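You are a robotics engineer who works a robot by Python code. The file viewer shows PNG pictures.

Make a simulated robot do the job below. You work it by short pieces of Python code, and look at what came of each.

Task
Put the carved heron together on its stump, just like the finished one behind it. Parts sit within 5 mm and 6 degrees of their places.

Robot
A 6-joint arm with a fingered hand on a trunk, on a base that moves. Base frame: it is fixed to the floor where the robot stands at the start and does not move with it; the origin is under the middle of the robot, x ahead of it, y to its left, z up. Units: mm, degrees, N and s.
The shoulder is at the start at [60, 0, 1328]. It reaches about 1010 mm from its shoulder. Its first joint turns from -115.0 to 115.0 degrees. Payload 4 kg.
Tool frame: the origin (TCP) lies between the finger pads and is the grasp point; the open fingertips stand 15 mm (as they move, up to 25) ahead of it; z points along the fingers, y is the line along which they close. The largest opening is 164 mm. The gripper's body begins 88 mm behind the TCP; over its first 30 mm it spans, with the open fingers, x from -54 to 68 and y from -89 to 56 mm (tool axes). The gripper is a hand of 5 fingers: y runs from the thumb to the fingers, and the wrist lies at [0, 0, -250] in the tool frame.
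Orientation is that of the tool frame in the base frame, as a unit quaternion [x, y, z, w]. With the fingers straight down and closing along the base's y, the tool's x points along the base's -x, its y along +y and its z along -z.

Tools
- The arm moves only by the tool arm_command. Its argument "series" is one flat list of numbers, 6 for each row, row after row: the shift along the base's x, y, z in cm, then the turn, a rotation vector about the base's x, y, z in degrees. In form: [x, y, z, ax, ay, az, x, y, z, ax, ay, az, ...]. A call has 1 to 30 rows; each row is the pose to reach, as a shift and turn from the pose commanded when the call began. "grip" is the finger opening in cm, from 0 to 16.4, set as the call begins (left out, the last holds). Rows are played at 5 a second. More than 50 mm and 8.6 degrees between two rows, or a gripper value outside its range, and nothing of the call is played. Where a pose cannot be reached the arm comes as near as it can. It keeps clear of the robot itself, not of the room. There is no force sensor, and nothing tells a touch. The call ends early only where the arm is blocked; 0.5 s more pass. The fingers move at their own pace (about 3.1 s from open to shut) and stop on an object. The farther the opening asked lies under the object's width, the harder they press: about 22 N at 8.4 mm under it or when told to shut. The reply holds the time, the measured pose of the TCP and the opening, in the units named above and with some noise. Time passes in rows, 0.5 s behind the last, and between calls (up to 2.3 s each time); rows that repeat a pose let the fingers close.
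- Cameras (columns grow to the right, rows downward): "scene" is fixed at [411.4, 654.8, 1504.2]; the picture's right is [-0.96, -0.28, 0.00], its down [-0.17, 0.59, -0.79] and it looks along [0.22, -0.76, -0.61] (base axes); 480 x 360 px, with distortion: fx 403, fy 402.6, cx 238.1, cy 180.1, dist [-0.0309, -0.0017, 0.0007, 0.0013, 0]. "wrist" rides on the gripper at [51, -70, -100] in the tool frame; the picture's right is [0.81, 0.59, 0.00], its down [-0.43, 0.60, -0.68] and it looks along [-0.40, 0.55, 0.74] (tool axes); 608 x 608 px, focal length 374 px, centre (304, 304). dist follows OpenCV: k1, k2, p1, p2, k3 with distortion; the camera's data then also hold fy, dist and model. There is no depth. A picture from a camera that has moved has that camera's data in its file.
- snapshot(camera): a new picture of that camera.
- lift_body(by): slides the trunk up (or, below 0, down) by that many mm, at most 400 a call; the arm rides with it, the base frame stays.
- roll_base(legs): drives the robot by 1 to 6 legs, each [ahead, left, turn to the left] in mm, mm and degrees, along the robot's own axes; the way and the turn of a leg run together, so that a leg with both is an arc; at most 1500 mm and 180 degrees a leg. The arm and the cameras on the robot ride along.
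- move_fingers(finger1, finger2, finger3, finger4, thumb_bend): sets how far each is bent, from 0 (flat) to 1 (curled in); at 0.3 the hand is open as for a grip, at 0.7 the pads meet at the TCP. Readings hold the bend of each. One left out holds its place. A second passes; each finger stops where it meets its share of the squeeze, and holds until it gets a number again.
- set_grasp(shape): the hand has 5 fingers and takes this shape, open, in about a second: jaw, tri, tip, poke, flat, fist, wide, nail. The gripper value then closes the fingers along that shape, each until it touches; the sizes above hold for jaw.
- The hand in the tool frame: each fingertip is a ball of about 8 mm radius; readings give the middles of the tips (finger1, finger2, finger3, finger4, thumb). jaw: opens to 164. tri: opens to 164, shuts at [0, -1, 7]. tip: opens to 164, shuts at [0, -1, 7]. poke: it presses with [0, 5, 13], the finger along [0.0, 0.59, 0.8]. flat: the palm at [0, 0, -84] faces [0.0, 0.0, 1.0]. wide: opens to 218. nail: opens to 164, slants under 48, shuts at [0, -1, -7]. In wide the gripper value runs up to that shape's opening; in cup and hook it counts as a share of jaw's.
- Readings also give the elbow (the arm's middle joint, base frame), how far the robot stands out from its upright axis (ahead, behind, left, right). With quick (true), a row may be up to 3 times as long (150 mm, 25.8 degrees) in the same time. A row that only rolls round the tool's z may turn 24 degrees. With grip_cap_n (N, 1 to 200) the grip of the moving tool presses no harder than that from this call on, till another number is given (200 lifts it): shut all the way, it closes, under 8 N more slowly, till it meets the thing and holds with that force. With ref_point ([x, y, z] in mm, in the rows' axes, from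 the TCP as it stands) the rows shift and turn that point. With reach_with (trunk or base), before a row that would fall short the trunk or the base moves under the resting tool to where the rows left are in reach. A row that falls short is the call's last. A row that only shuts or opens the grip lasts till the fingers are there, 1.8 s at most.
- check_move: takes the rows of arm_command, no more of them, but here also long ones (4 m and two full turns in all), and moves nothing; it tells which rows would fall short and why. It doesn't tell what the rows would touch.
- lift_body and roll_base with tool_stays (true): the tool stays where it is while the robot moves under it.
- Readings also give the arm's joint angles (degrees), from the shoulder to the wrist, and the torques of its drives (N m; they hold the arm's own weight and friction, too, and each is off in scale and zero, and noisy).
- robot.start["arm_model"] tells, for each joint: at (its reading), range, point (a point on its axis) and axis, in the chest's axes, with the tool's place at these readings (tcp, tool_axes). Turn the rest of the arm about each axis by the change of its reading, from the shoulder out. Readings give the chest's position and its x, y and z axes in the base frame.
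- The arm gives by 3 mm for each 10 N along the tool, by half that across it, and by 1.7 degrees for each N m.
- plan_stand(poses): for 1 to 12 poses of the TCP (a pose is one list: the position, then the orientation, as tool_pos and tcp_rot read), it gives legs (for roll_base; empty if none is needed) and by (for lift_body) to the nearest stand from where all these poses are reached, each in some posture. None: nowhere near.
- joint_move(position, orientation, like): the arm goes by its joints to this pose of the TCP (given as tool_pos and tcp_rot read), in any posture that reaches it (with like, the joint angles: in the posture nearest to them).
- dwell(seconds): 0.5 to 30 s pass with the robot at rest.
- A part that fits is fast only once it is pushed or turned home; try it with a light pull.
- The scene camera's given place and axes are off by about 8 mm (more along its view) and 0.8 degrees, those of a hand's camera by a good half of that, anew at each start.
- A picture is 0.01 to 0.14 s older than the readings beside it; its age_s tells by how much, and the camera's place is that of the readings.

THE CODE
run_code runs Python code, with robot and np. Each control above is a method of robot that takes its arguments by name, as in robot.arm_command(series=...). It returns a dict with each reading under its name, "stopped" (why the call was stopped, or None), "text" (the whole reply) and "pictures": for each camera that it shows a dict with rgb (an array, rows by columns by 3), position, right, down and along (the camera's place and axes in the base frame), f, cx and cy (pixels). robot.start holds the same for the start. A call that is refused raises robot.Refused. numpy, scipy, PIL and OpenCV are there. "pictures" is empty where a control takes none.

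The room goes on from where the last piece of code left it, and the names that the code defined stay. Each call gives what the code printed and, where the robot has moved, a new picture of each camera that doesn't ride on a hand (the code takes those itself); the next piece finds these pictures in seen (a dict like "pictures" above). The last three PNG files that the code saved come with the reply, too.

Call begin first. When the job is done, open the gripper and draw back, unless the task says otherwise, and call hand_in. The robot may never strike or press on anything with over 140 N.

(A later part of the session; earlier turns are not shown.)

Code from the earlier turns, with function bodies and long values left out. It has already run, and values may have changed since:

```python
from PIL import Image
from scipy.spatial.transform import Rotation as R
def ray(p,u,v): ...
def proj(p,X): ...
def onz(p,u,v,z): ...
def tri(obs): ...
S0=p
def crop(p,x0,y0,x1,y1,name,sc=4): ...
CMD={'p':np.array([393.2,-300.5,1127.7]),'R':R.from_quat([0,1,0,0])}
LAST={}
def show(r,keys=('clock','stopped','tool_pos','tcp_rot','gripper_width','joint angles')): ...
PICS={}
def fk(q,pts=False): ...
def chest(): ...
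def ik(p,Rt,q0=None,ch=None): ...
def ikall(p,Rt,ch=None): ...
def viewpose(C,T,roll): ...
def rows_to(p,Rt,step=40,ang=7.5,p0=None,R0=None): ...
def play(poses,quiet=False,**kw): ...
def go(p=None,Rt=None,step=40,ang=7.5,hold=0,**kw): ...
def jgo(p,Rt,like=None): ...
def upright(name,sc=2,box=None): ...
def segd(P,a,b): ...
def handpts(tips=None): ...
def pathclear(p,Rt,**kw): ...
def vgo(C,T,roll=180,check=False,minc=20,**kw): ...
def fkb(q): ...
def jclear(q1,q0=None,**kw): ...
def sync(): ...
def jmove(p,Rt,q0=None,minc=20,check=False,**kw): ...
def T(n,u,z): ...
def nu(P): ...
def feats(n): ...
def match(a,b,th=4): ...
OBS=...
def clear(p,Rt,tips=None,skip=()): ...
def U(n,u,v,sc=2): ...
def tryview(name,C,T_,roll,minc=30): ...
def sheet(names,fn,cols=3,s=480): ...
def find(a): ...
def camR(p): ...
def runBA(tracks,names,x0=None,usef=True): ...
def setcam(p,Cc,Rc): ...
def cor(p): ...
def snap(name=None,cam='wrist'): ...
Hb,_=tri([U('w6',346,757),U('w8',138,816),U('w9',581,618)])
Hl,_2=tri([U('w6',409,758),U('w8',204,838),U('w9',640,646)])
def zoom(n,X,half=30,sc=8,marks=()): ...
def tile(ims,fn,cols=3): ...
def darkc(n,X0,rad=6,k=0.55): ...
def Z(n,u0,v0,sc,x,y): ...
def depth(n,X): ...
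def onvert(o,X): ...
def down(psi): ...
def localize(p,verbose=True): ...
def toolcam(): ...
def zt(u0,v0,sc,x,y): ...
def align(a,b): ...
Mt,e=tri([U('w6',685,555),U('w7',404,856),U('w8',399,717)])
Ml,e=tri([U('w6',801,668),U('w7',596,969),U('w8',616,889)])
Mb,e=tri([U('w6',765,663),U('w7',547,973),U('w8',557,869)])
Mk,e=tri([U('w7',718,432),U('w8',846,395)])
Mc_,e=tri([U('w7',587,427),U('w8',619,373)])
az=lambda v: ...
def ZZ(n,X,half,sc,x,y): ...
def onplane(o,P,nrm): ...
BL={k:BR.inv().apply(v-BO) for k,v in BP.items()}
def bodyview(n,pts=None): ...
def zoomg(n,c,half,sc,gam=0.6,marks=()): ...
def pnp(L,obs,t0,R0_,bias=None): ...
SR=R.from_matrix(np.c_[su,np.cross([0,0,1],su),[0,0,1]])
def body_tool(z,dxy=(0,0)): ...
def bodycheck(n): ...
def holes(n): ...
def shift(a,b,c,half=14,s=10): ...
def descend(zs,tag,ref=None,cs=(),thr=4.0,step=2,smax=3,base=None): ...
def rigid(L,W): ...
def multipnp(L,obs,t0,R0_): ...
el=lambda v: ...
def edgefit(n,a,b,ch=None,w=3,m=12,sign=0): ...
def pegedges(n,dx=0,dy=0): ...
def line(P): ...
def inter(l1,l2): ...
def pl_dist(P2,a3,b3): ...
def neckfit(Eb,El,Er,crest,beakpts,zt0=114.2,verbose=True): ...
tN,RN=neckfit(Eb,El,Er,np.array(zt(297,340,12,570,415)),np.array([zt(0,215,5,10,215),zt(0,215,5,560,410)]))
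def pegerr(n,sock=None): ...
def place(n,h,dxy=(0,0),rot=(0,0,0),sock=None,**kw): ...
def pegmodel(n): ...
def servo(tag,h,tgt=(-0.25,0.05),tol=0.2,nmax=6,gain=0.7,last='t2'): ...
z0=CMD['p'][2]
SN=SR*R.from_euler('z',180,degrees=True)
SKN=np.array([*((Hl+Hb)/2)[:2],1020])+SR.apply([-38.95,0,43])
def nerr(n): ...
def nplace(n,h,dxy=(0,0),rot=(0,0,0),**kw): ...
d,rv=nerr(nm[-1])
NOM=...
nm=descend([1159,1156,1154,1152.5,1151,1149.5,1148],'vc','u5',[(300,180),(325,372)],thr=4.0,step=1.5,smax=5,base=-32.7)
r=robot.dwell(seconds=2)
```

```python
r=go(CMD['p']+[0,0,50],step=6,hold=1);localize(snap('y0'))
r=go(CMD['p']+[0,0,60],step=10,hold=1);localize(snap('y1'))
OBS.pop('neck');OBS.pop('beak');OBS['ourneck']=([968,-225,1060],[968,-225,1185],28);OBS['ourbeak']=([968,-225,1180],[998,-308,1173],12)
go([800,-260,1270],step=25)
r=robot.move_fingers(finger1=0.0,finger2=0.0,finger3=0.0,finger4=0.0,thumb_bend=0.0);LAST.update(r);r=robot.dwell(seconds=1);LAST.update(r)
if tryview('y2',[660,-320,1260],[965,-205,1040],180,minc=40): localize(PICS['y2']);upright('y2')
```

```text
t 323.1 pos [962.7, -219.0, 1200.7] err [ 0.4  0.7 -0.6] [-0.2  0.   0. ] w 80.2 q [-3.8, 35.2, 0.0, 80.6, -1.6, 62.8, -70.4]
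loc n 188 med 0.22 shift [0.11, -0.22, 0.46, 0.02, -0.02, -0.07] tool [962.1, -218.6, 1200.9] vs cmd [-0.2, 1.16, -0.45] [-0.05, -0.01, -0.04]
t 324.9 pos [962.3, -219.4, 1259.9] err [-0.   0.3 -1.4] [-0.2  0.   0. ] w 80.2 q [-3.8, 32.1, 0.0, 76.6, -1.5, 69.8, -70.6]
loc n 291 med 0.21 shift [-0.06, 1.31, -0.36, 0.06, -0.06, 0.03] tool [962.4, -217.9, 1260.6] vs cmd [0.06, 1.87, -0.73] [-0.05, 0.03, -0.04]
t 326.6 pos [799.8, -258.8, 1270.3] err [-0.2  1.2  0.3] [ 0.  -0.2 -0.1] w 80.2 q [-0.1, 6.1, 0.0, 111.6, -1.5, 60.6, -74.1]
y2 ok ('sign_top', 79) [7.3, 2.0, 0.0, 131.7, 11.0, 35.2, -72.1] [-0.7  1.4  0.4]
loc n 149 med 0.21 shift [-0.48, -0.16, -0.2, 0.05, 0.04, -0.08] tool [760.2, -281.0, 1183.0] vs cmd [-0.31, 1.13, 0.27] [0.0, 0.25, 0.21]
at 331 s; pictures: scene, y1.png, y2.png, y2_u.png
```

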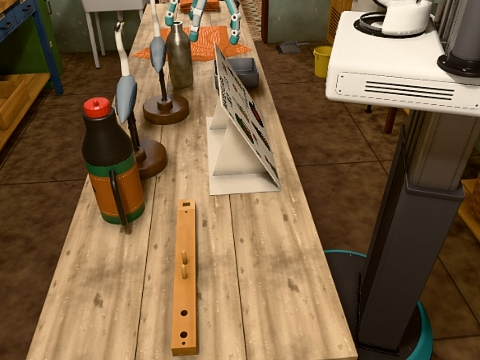

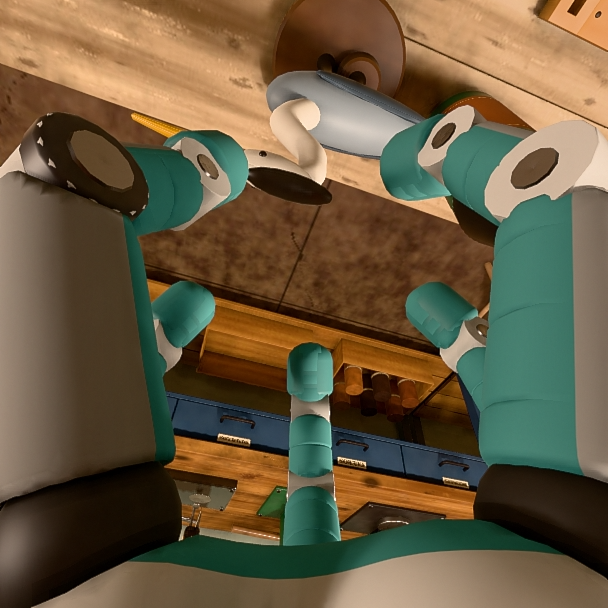

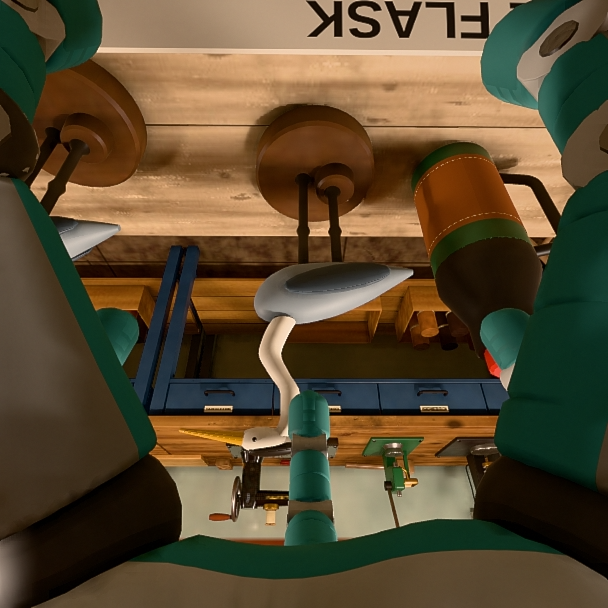

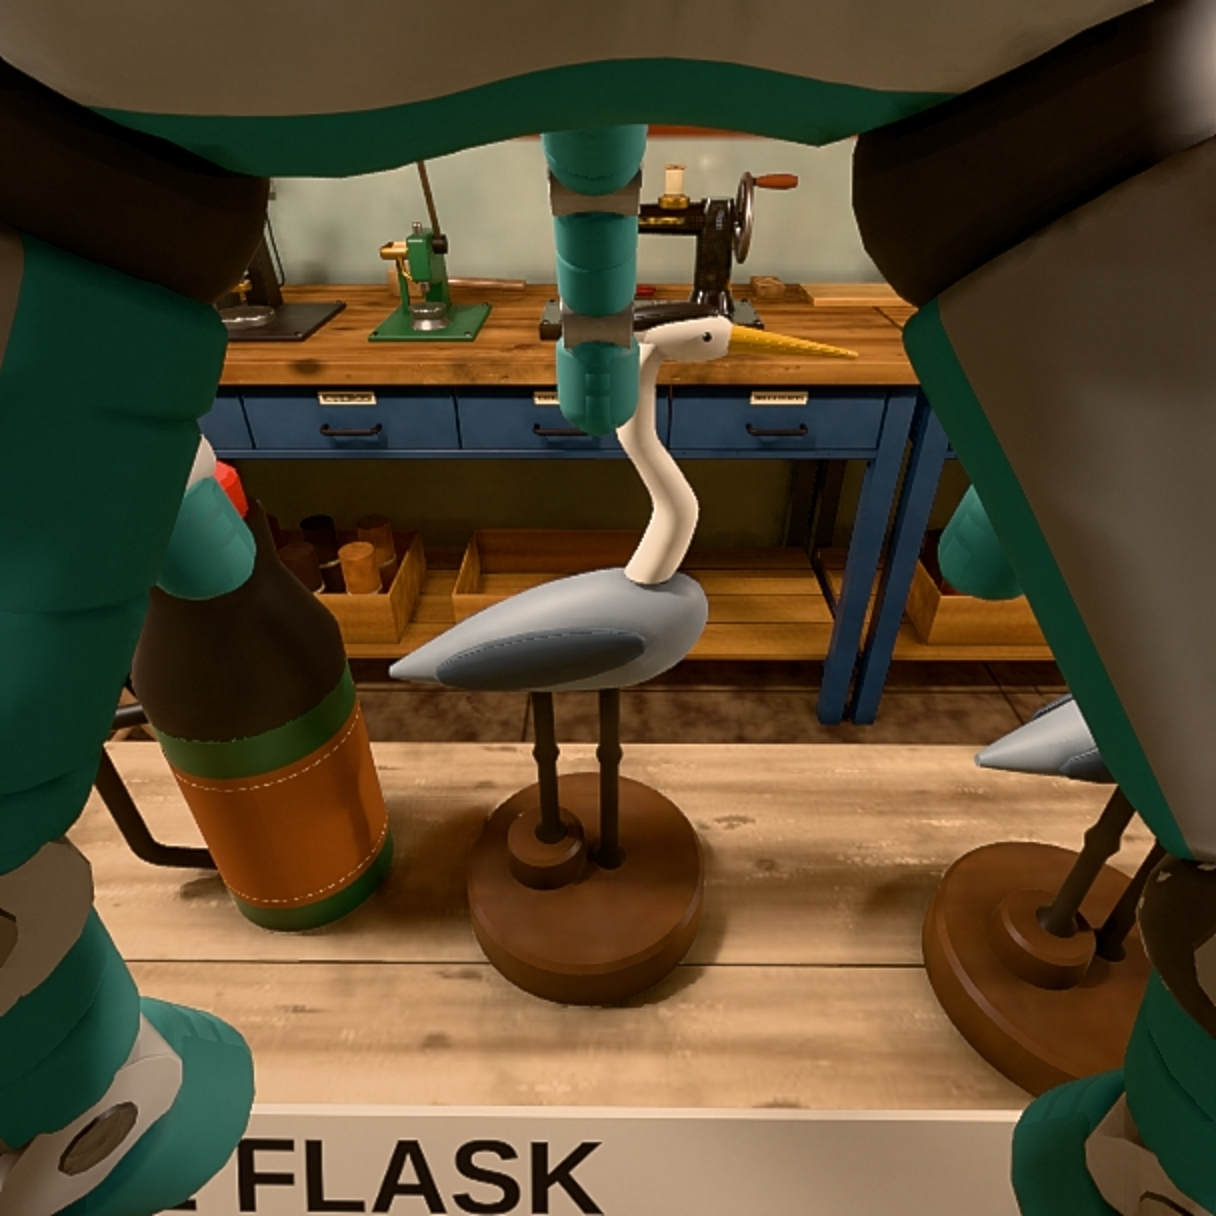

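```python
go(grip_cap_n=200,quiet=True)
r=robot.move_fingers(finger1=0.0,finger2=0.0,finger3=0.0,finger4=0.0,thumb_bend=0.0);LAST.update(r);r=robot.dwell(seconds=20);LAST.update(r)
localize(snap('z0'))
if tryview('z1',[690,-130,1290],[975,-280,1080],180,minc=40): localize(PICS['z1'])
if tryview('z2',[720,-480,1320],[985,-330,1080],180,minc=40): localize(PICS['z2'])
OFF=(Ml+Mb)/2-(Hl+Hb)/2;OFF[2]=0;print(OFF)
Me,e=tri([U('w7',654,427),U('w8',711,383)]);print(Me,e)
EXP=dict(beak=Mk-OFF,eye=Me-OFF,crest=Mc_-OFF,tail=Mt-OFF)
tile([zoom(n,EXP[k],20,7,[EXP[k]]) for n in('z0','z1','z2') for k in EXP],'t.png',4)
```

```text
loc n 175 med 0.23 shift [-0.49, -0.18, -0.2, 0.06, 0.04, -0.07] tool [760.2, -281.0, 1183.0] vs cmd [-0.33, 1.14, 0.26] [0.01, 0.26, 0.22]
z1 ok ('ourneck', 54) [-14.6, 4.0, 0.0, 124.1, -13.9, 42.2, 16.1] [-0.8  0.1 -0.2]
loc n 194 med 0.24 shift [-1.28, -0.3, 0.16, 0.02, 0.05, -0.01] tool [785.6, -179.8, 1213.9] vs cmd [-0.47, 0.85, -0.5] [0.16, 0.31, 0.2]
z2 ok ('ourneck', 53) [24.1, 12.0, 0.0, 110.1, 9.0, 53.0, -94.4] [-0.2  0.1  0.4]
loc n 182 med 0.28 shift [0.17, -0.59, -0.43, 0.05, 0.09, -0.0] tool [808.1, -429.4, 1235.0] vs cmd [-0.16, 0.7, -0.05] [-0.17, 0.19, 0.09]
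[  44.9 -301.3    0. ]
[1014.7 -547.8 1182.1] [0.0, 0.0]
at 362 s; pictures: scene, z1.png, z2.png, t.png
```

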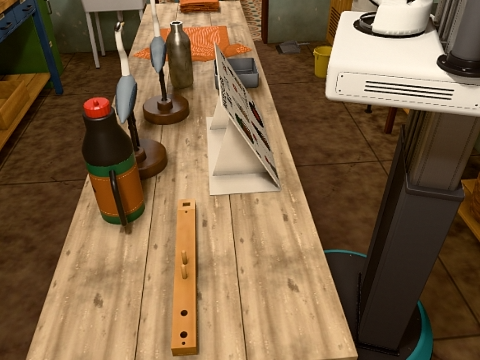

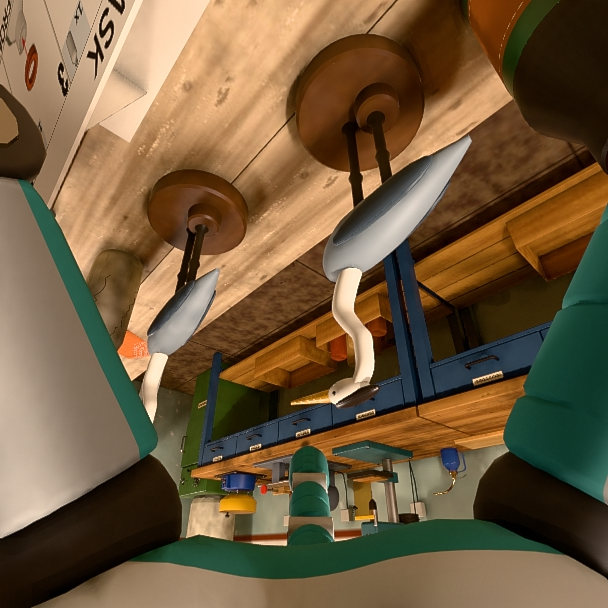

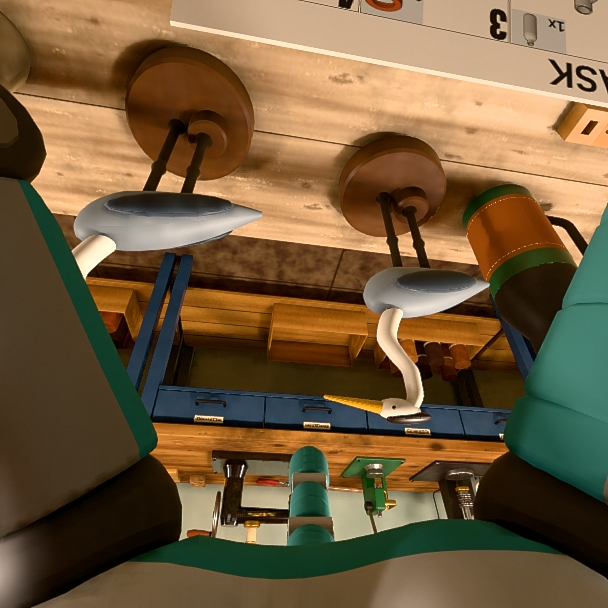

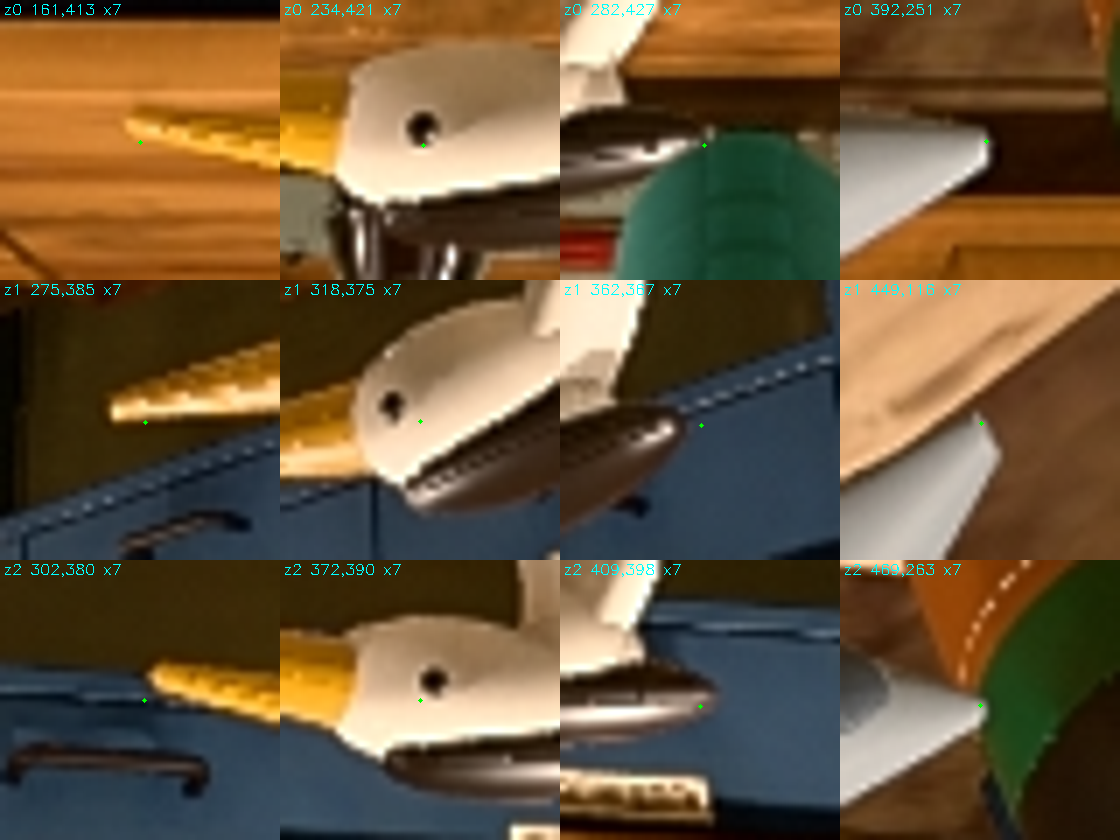

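```python
ob=dict(beak=[('z0',124,124),('z1',110,413),('z2',149,677)],eye=[('z0',422,128),('z1',391,405),('z2',433,681)],crest=[('z1',687,424),('z2',720,696)],tail=[('z0',989,145),('z1',989,435),('z2',986,709)])
C0_=np.array([*((Hl+Hb)/2)[:2],0])
FIN={}
for k,l in ob.items():
    FIN[k],e=tri([ZZ(n,EXP[k],20,7,x,y) for n,x,y in l]);print(k,e,'ours (tailward,robotward,z)',SR.inv().apply(FIN[k]-C0_),'model',SR.inv().apply(EXP[k]-C0_))
print('yaw',az(FIN['beak']-FIN['crest']),'pitch',el(FIN['beak']-FIN['crest']))
print([shift('y2','z0',c) for c in[(255,438),(285,322),(402,274)]])
```

```text
beak [0.2, 0.3, 0.1] ours (tailward,robotward,z) [-123.3    2.4 1172.7] model [-122.7   -3.5 1173. ]
eye [0.2, 0.1, 0.1] ours (tailward,robotward,z) [ -59.4   10.4 1181.5] model [ -59.5    5.5 1182.1]
crest [0.5, 0.5] ours (tailward,robotward,z) [ -19.5    1.6 1185.5] model [ -20.3   -2.3 1184.9]
tail [0.5, 0.9, 0.5] ours (tailward,robotward,z) [ 102.1    1.9 1000.1] model [101.8   1.9 998.6]
yaw -70.4 pitch -7.1
[(0, 0, 1.0), (0, 0, 1.0), (0, 0, 1.0)]
at 362 s; pictures: none, as the robot has not moved
```

```python
if tryview('z3',[740,-400,1320],[1015,-540,1100],180,minc=40): localize(PICS['z3'])
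if tryview('z4',[810,-740,1320],[1010,-520,1100],180,minc=40): localize(PICS['z4'])
MM=dict(beak=Mk,eye=Me,crest=Mc_,tail=Mt,low=Ml,boss=Mb)
tile([zoom(n,MM[k],18,7,[MM[k]]) for n in('z3','z4','w8') if n in PICS for k in MM],'t.png',6)
```

```text
z3 ok ('model', 71) [20.8, 12.2, 0.0, 109.5, -1.3, 46.5, -28.8] [-1.  -0.2  0.6]
loc n 150 med 0.24 shift [0.31, 0.03, 0.47, 0.06, -0.06, -0.02] tool [833.6, -446.4, 1239.4] vs cmd [-0.31, 1.42, -0.59] [0.16, -0.05, 0.21]
z4 skipped [(array([  41.2,   44.1,    0. ,   61.4,   11.3,   74.6, -127.6]), ('model', 33))]
at 365 s; pictures: scene, z3.png, t.png
```

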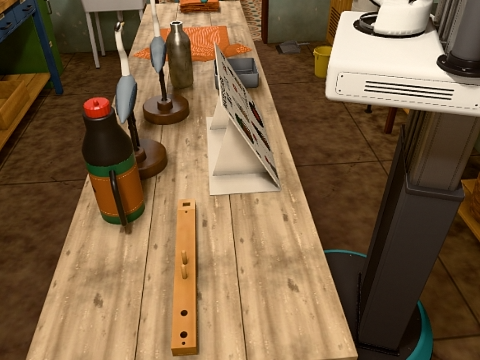

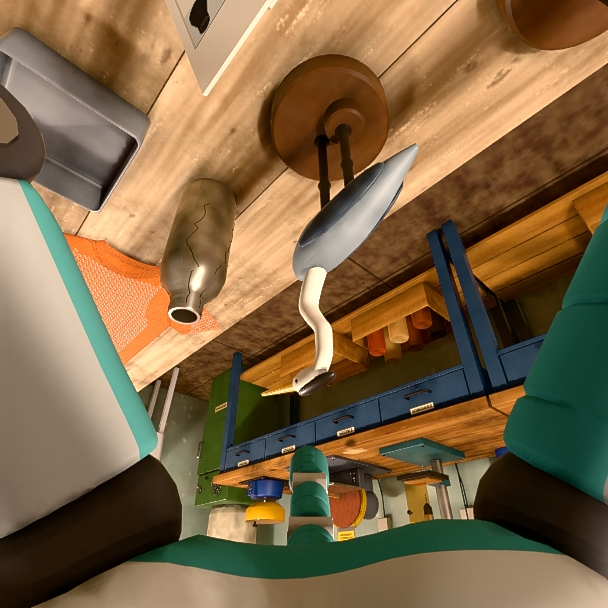

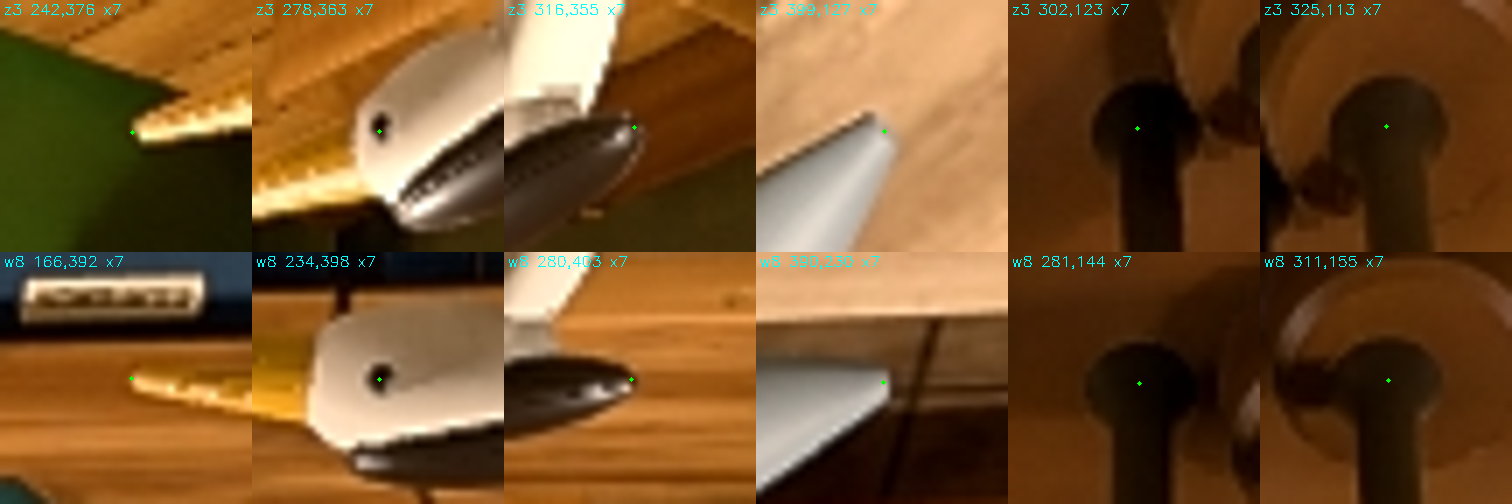

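```python
go([700,-440,1290],step=30)
r=go([600,-420,1300],down(-10),step=30)
r=robot.set_grasp(shape='jaw');LAST.update(r);r=robot.dwell(seconds=5);show(r)
s=snap('sf','scene');localize(snap('zf'))
Image.fromarray(np.hstack([S0['rgb'][:, :330],s['rgb'][:, :330]])).resize((1650,900),Image.LANCZOS).save('t.png')
```

```text
t 366.1 pos [698.9, -438.8, 1289.6] err [-1.1  1.2 -0.4] [ 0.1 -0.2  0.3] w 123.8 q [27.2, -10.8, 0.0, 127.5, 0.5, 51.4, -36.4]
!! clock: 369.1
tool_pos: [616.5, -423.0, 1298.7]
tcp_rot: [0.174, 0.985, 0.003, 0.014]
gripper_width: 123.8
shape: fingers
bend: [0.01, 0.01, 0.09, 0.06, 0.0]
fingertips: [[112.3, -36.2, -11.0], [68.6, 94.8, -11.2], [-67.0, 93.5, -8.7], [-111.4, -35.8, -10.0], [-0.1, -119.4, -13.3]]
joint angles: [32.0, -17.4, 0.0, 131.2, 1.1, 65.0, -102.1]
joint torques: [-1.19, -10.35, -1.9, -6.74, 0.05, 0.02, 0.0]
elbow: [279.5, -223.0, 1676.3]
out of reach, approached as far as the arm can: row 9 (row 9: joint 2 at its end (1 is at the shoulder); short by 6.0 mm and 3.0 degrees)
joints allow a turn about the tool's z of: [270.0, -70.0]
trunk travel left (down, up): [-856.0, 134.0]
robot x, y, heading: [275.5, -256.5, 0.3]
stands out: [445.0, 319.0, 308.0, 308.0]
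chest position: [279.5, -258.4, 1326.0]
chest axes: [[1.0, 0.0052, -0.0002], [-0.0052, 1.0, -0.0005], [0.0002, 0.0005, 1.0]]
{'clock': 375.0, 'stopped': None, 'tool_pos': [616.3, -422.8, 1298.7], 'tcp_rot': [0.174, 0.985, 0.003, 0.014], 'gripper_width': 163.5, 'joint angles': [32.0, -17.4, 0.0, 131.2, 1.1, 65.0, -102.1]}
loc n 49 med 0.28 shift [0.01, 0.02, -0.44, 0.05, 0.01, -0.01] tool [615.6, -423.4, 1299.0] vs cmd [15.59, -3.38, -0.97] [0.28, -1.51, -10.07]
at 375 s; pictures: scene, sf.png, zf.png, t.png
```

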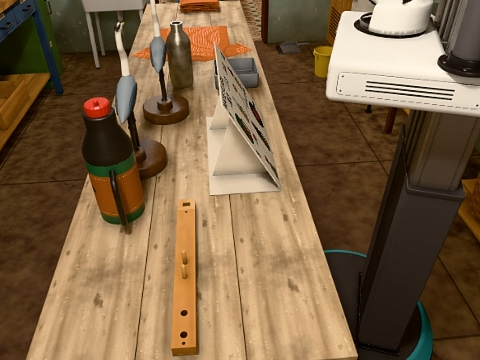

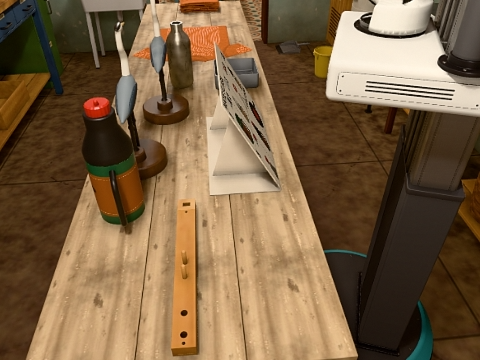

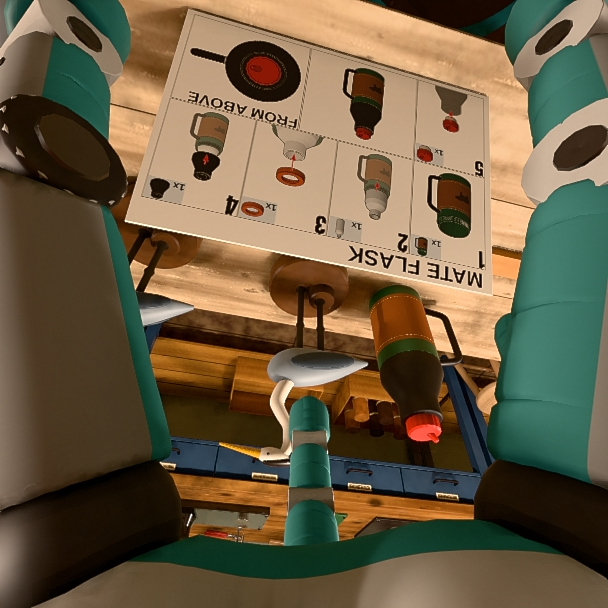

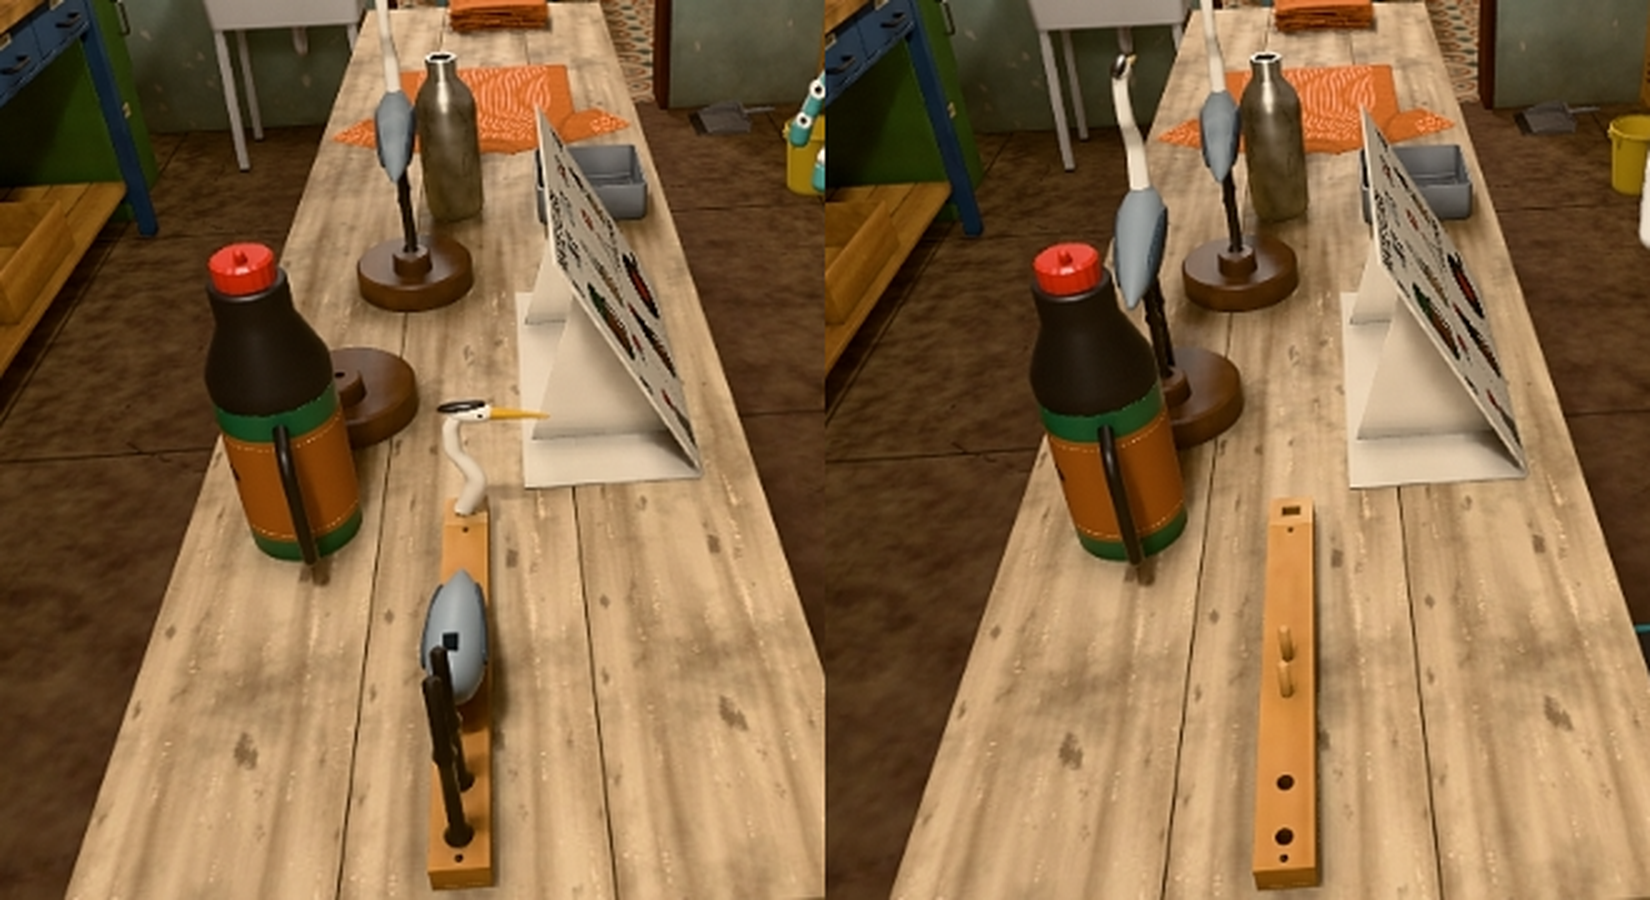

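Request:
hand_in()

```text
Handed in.
```

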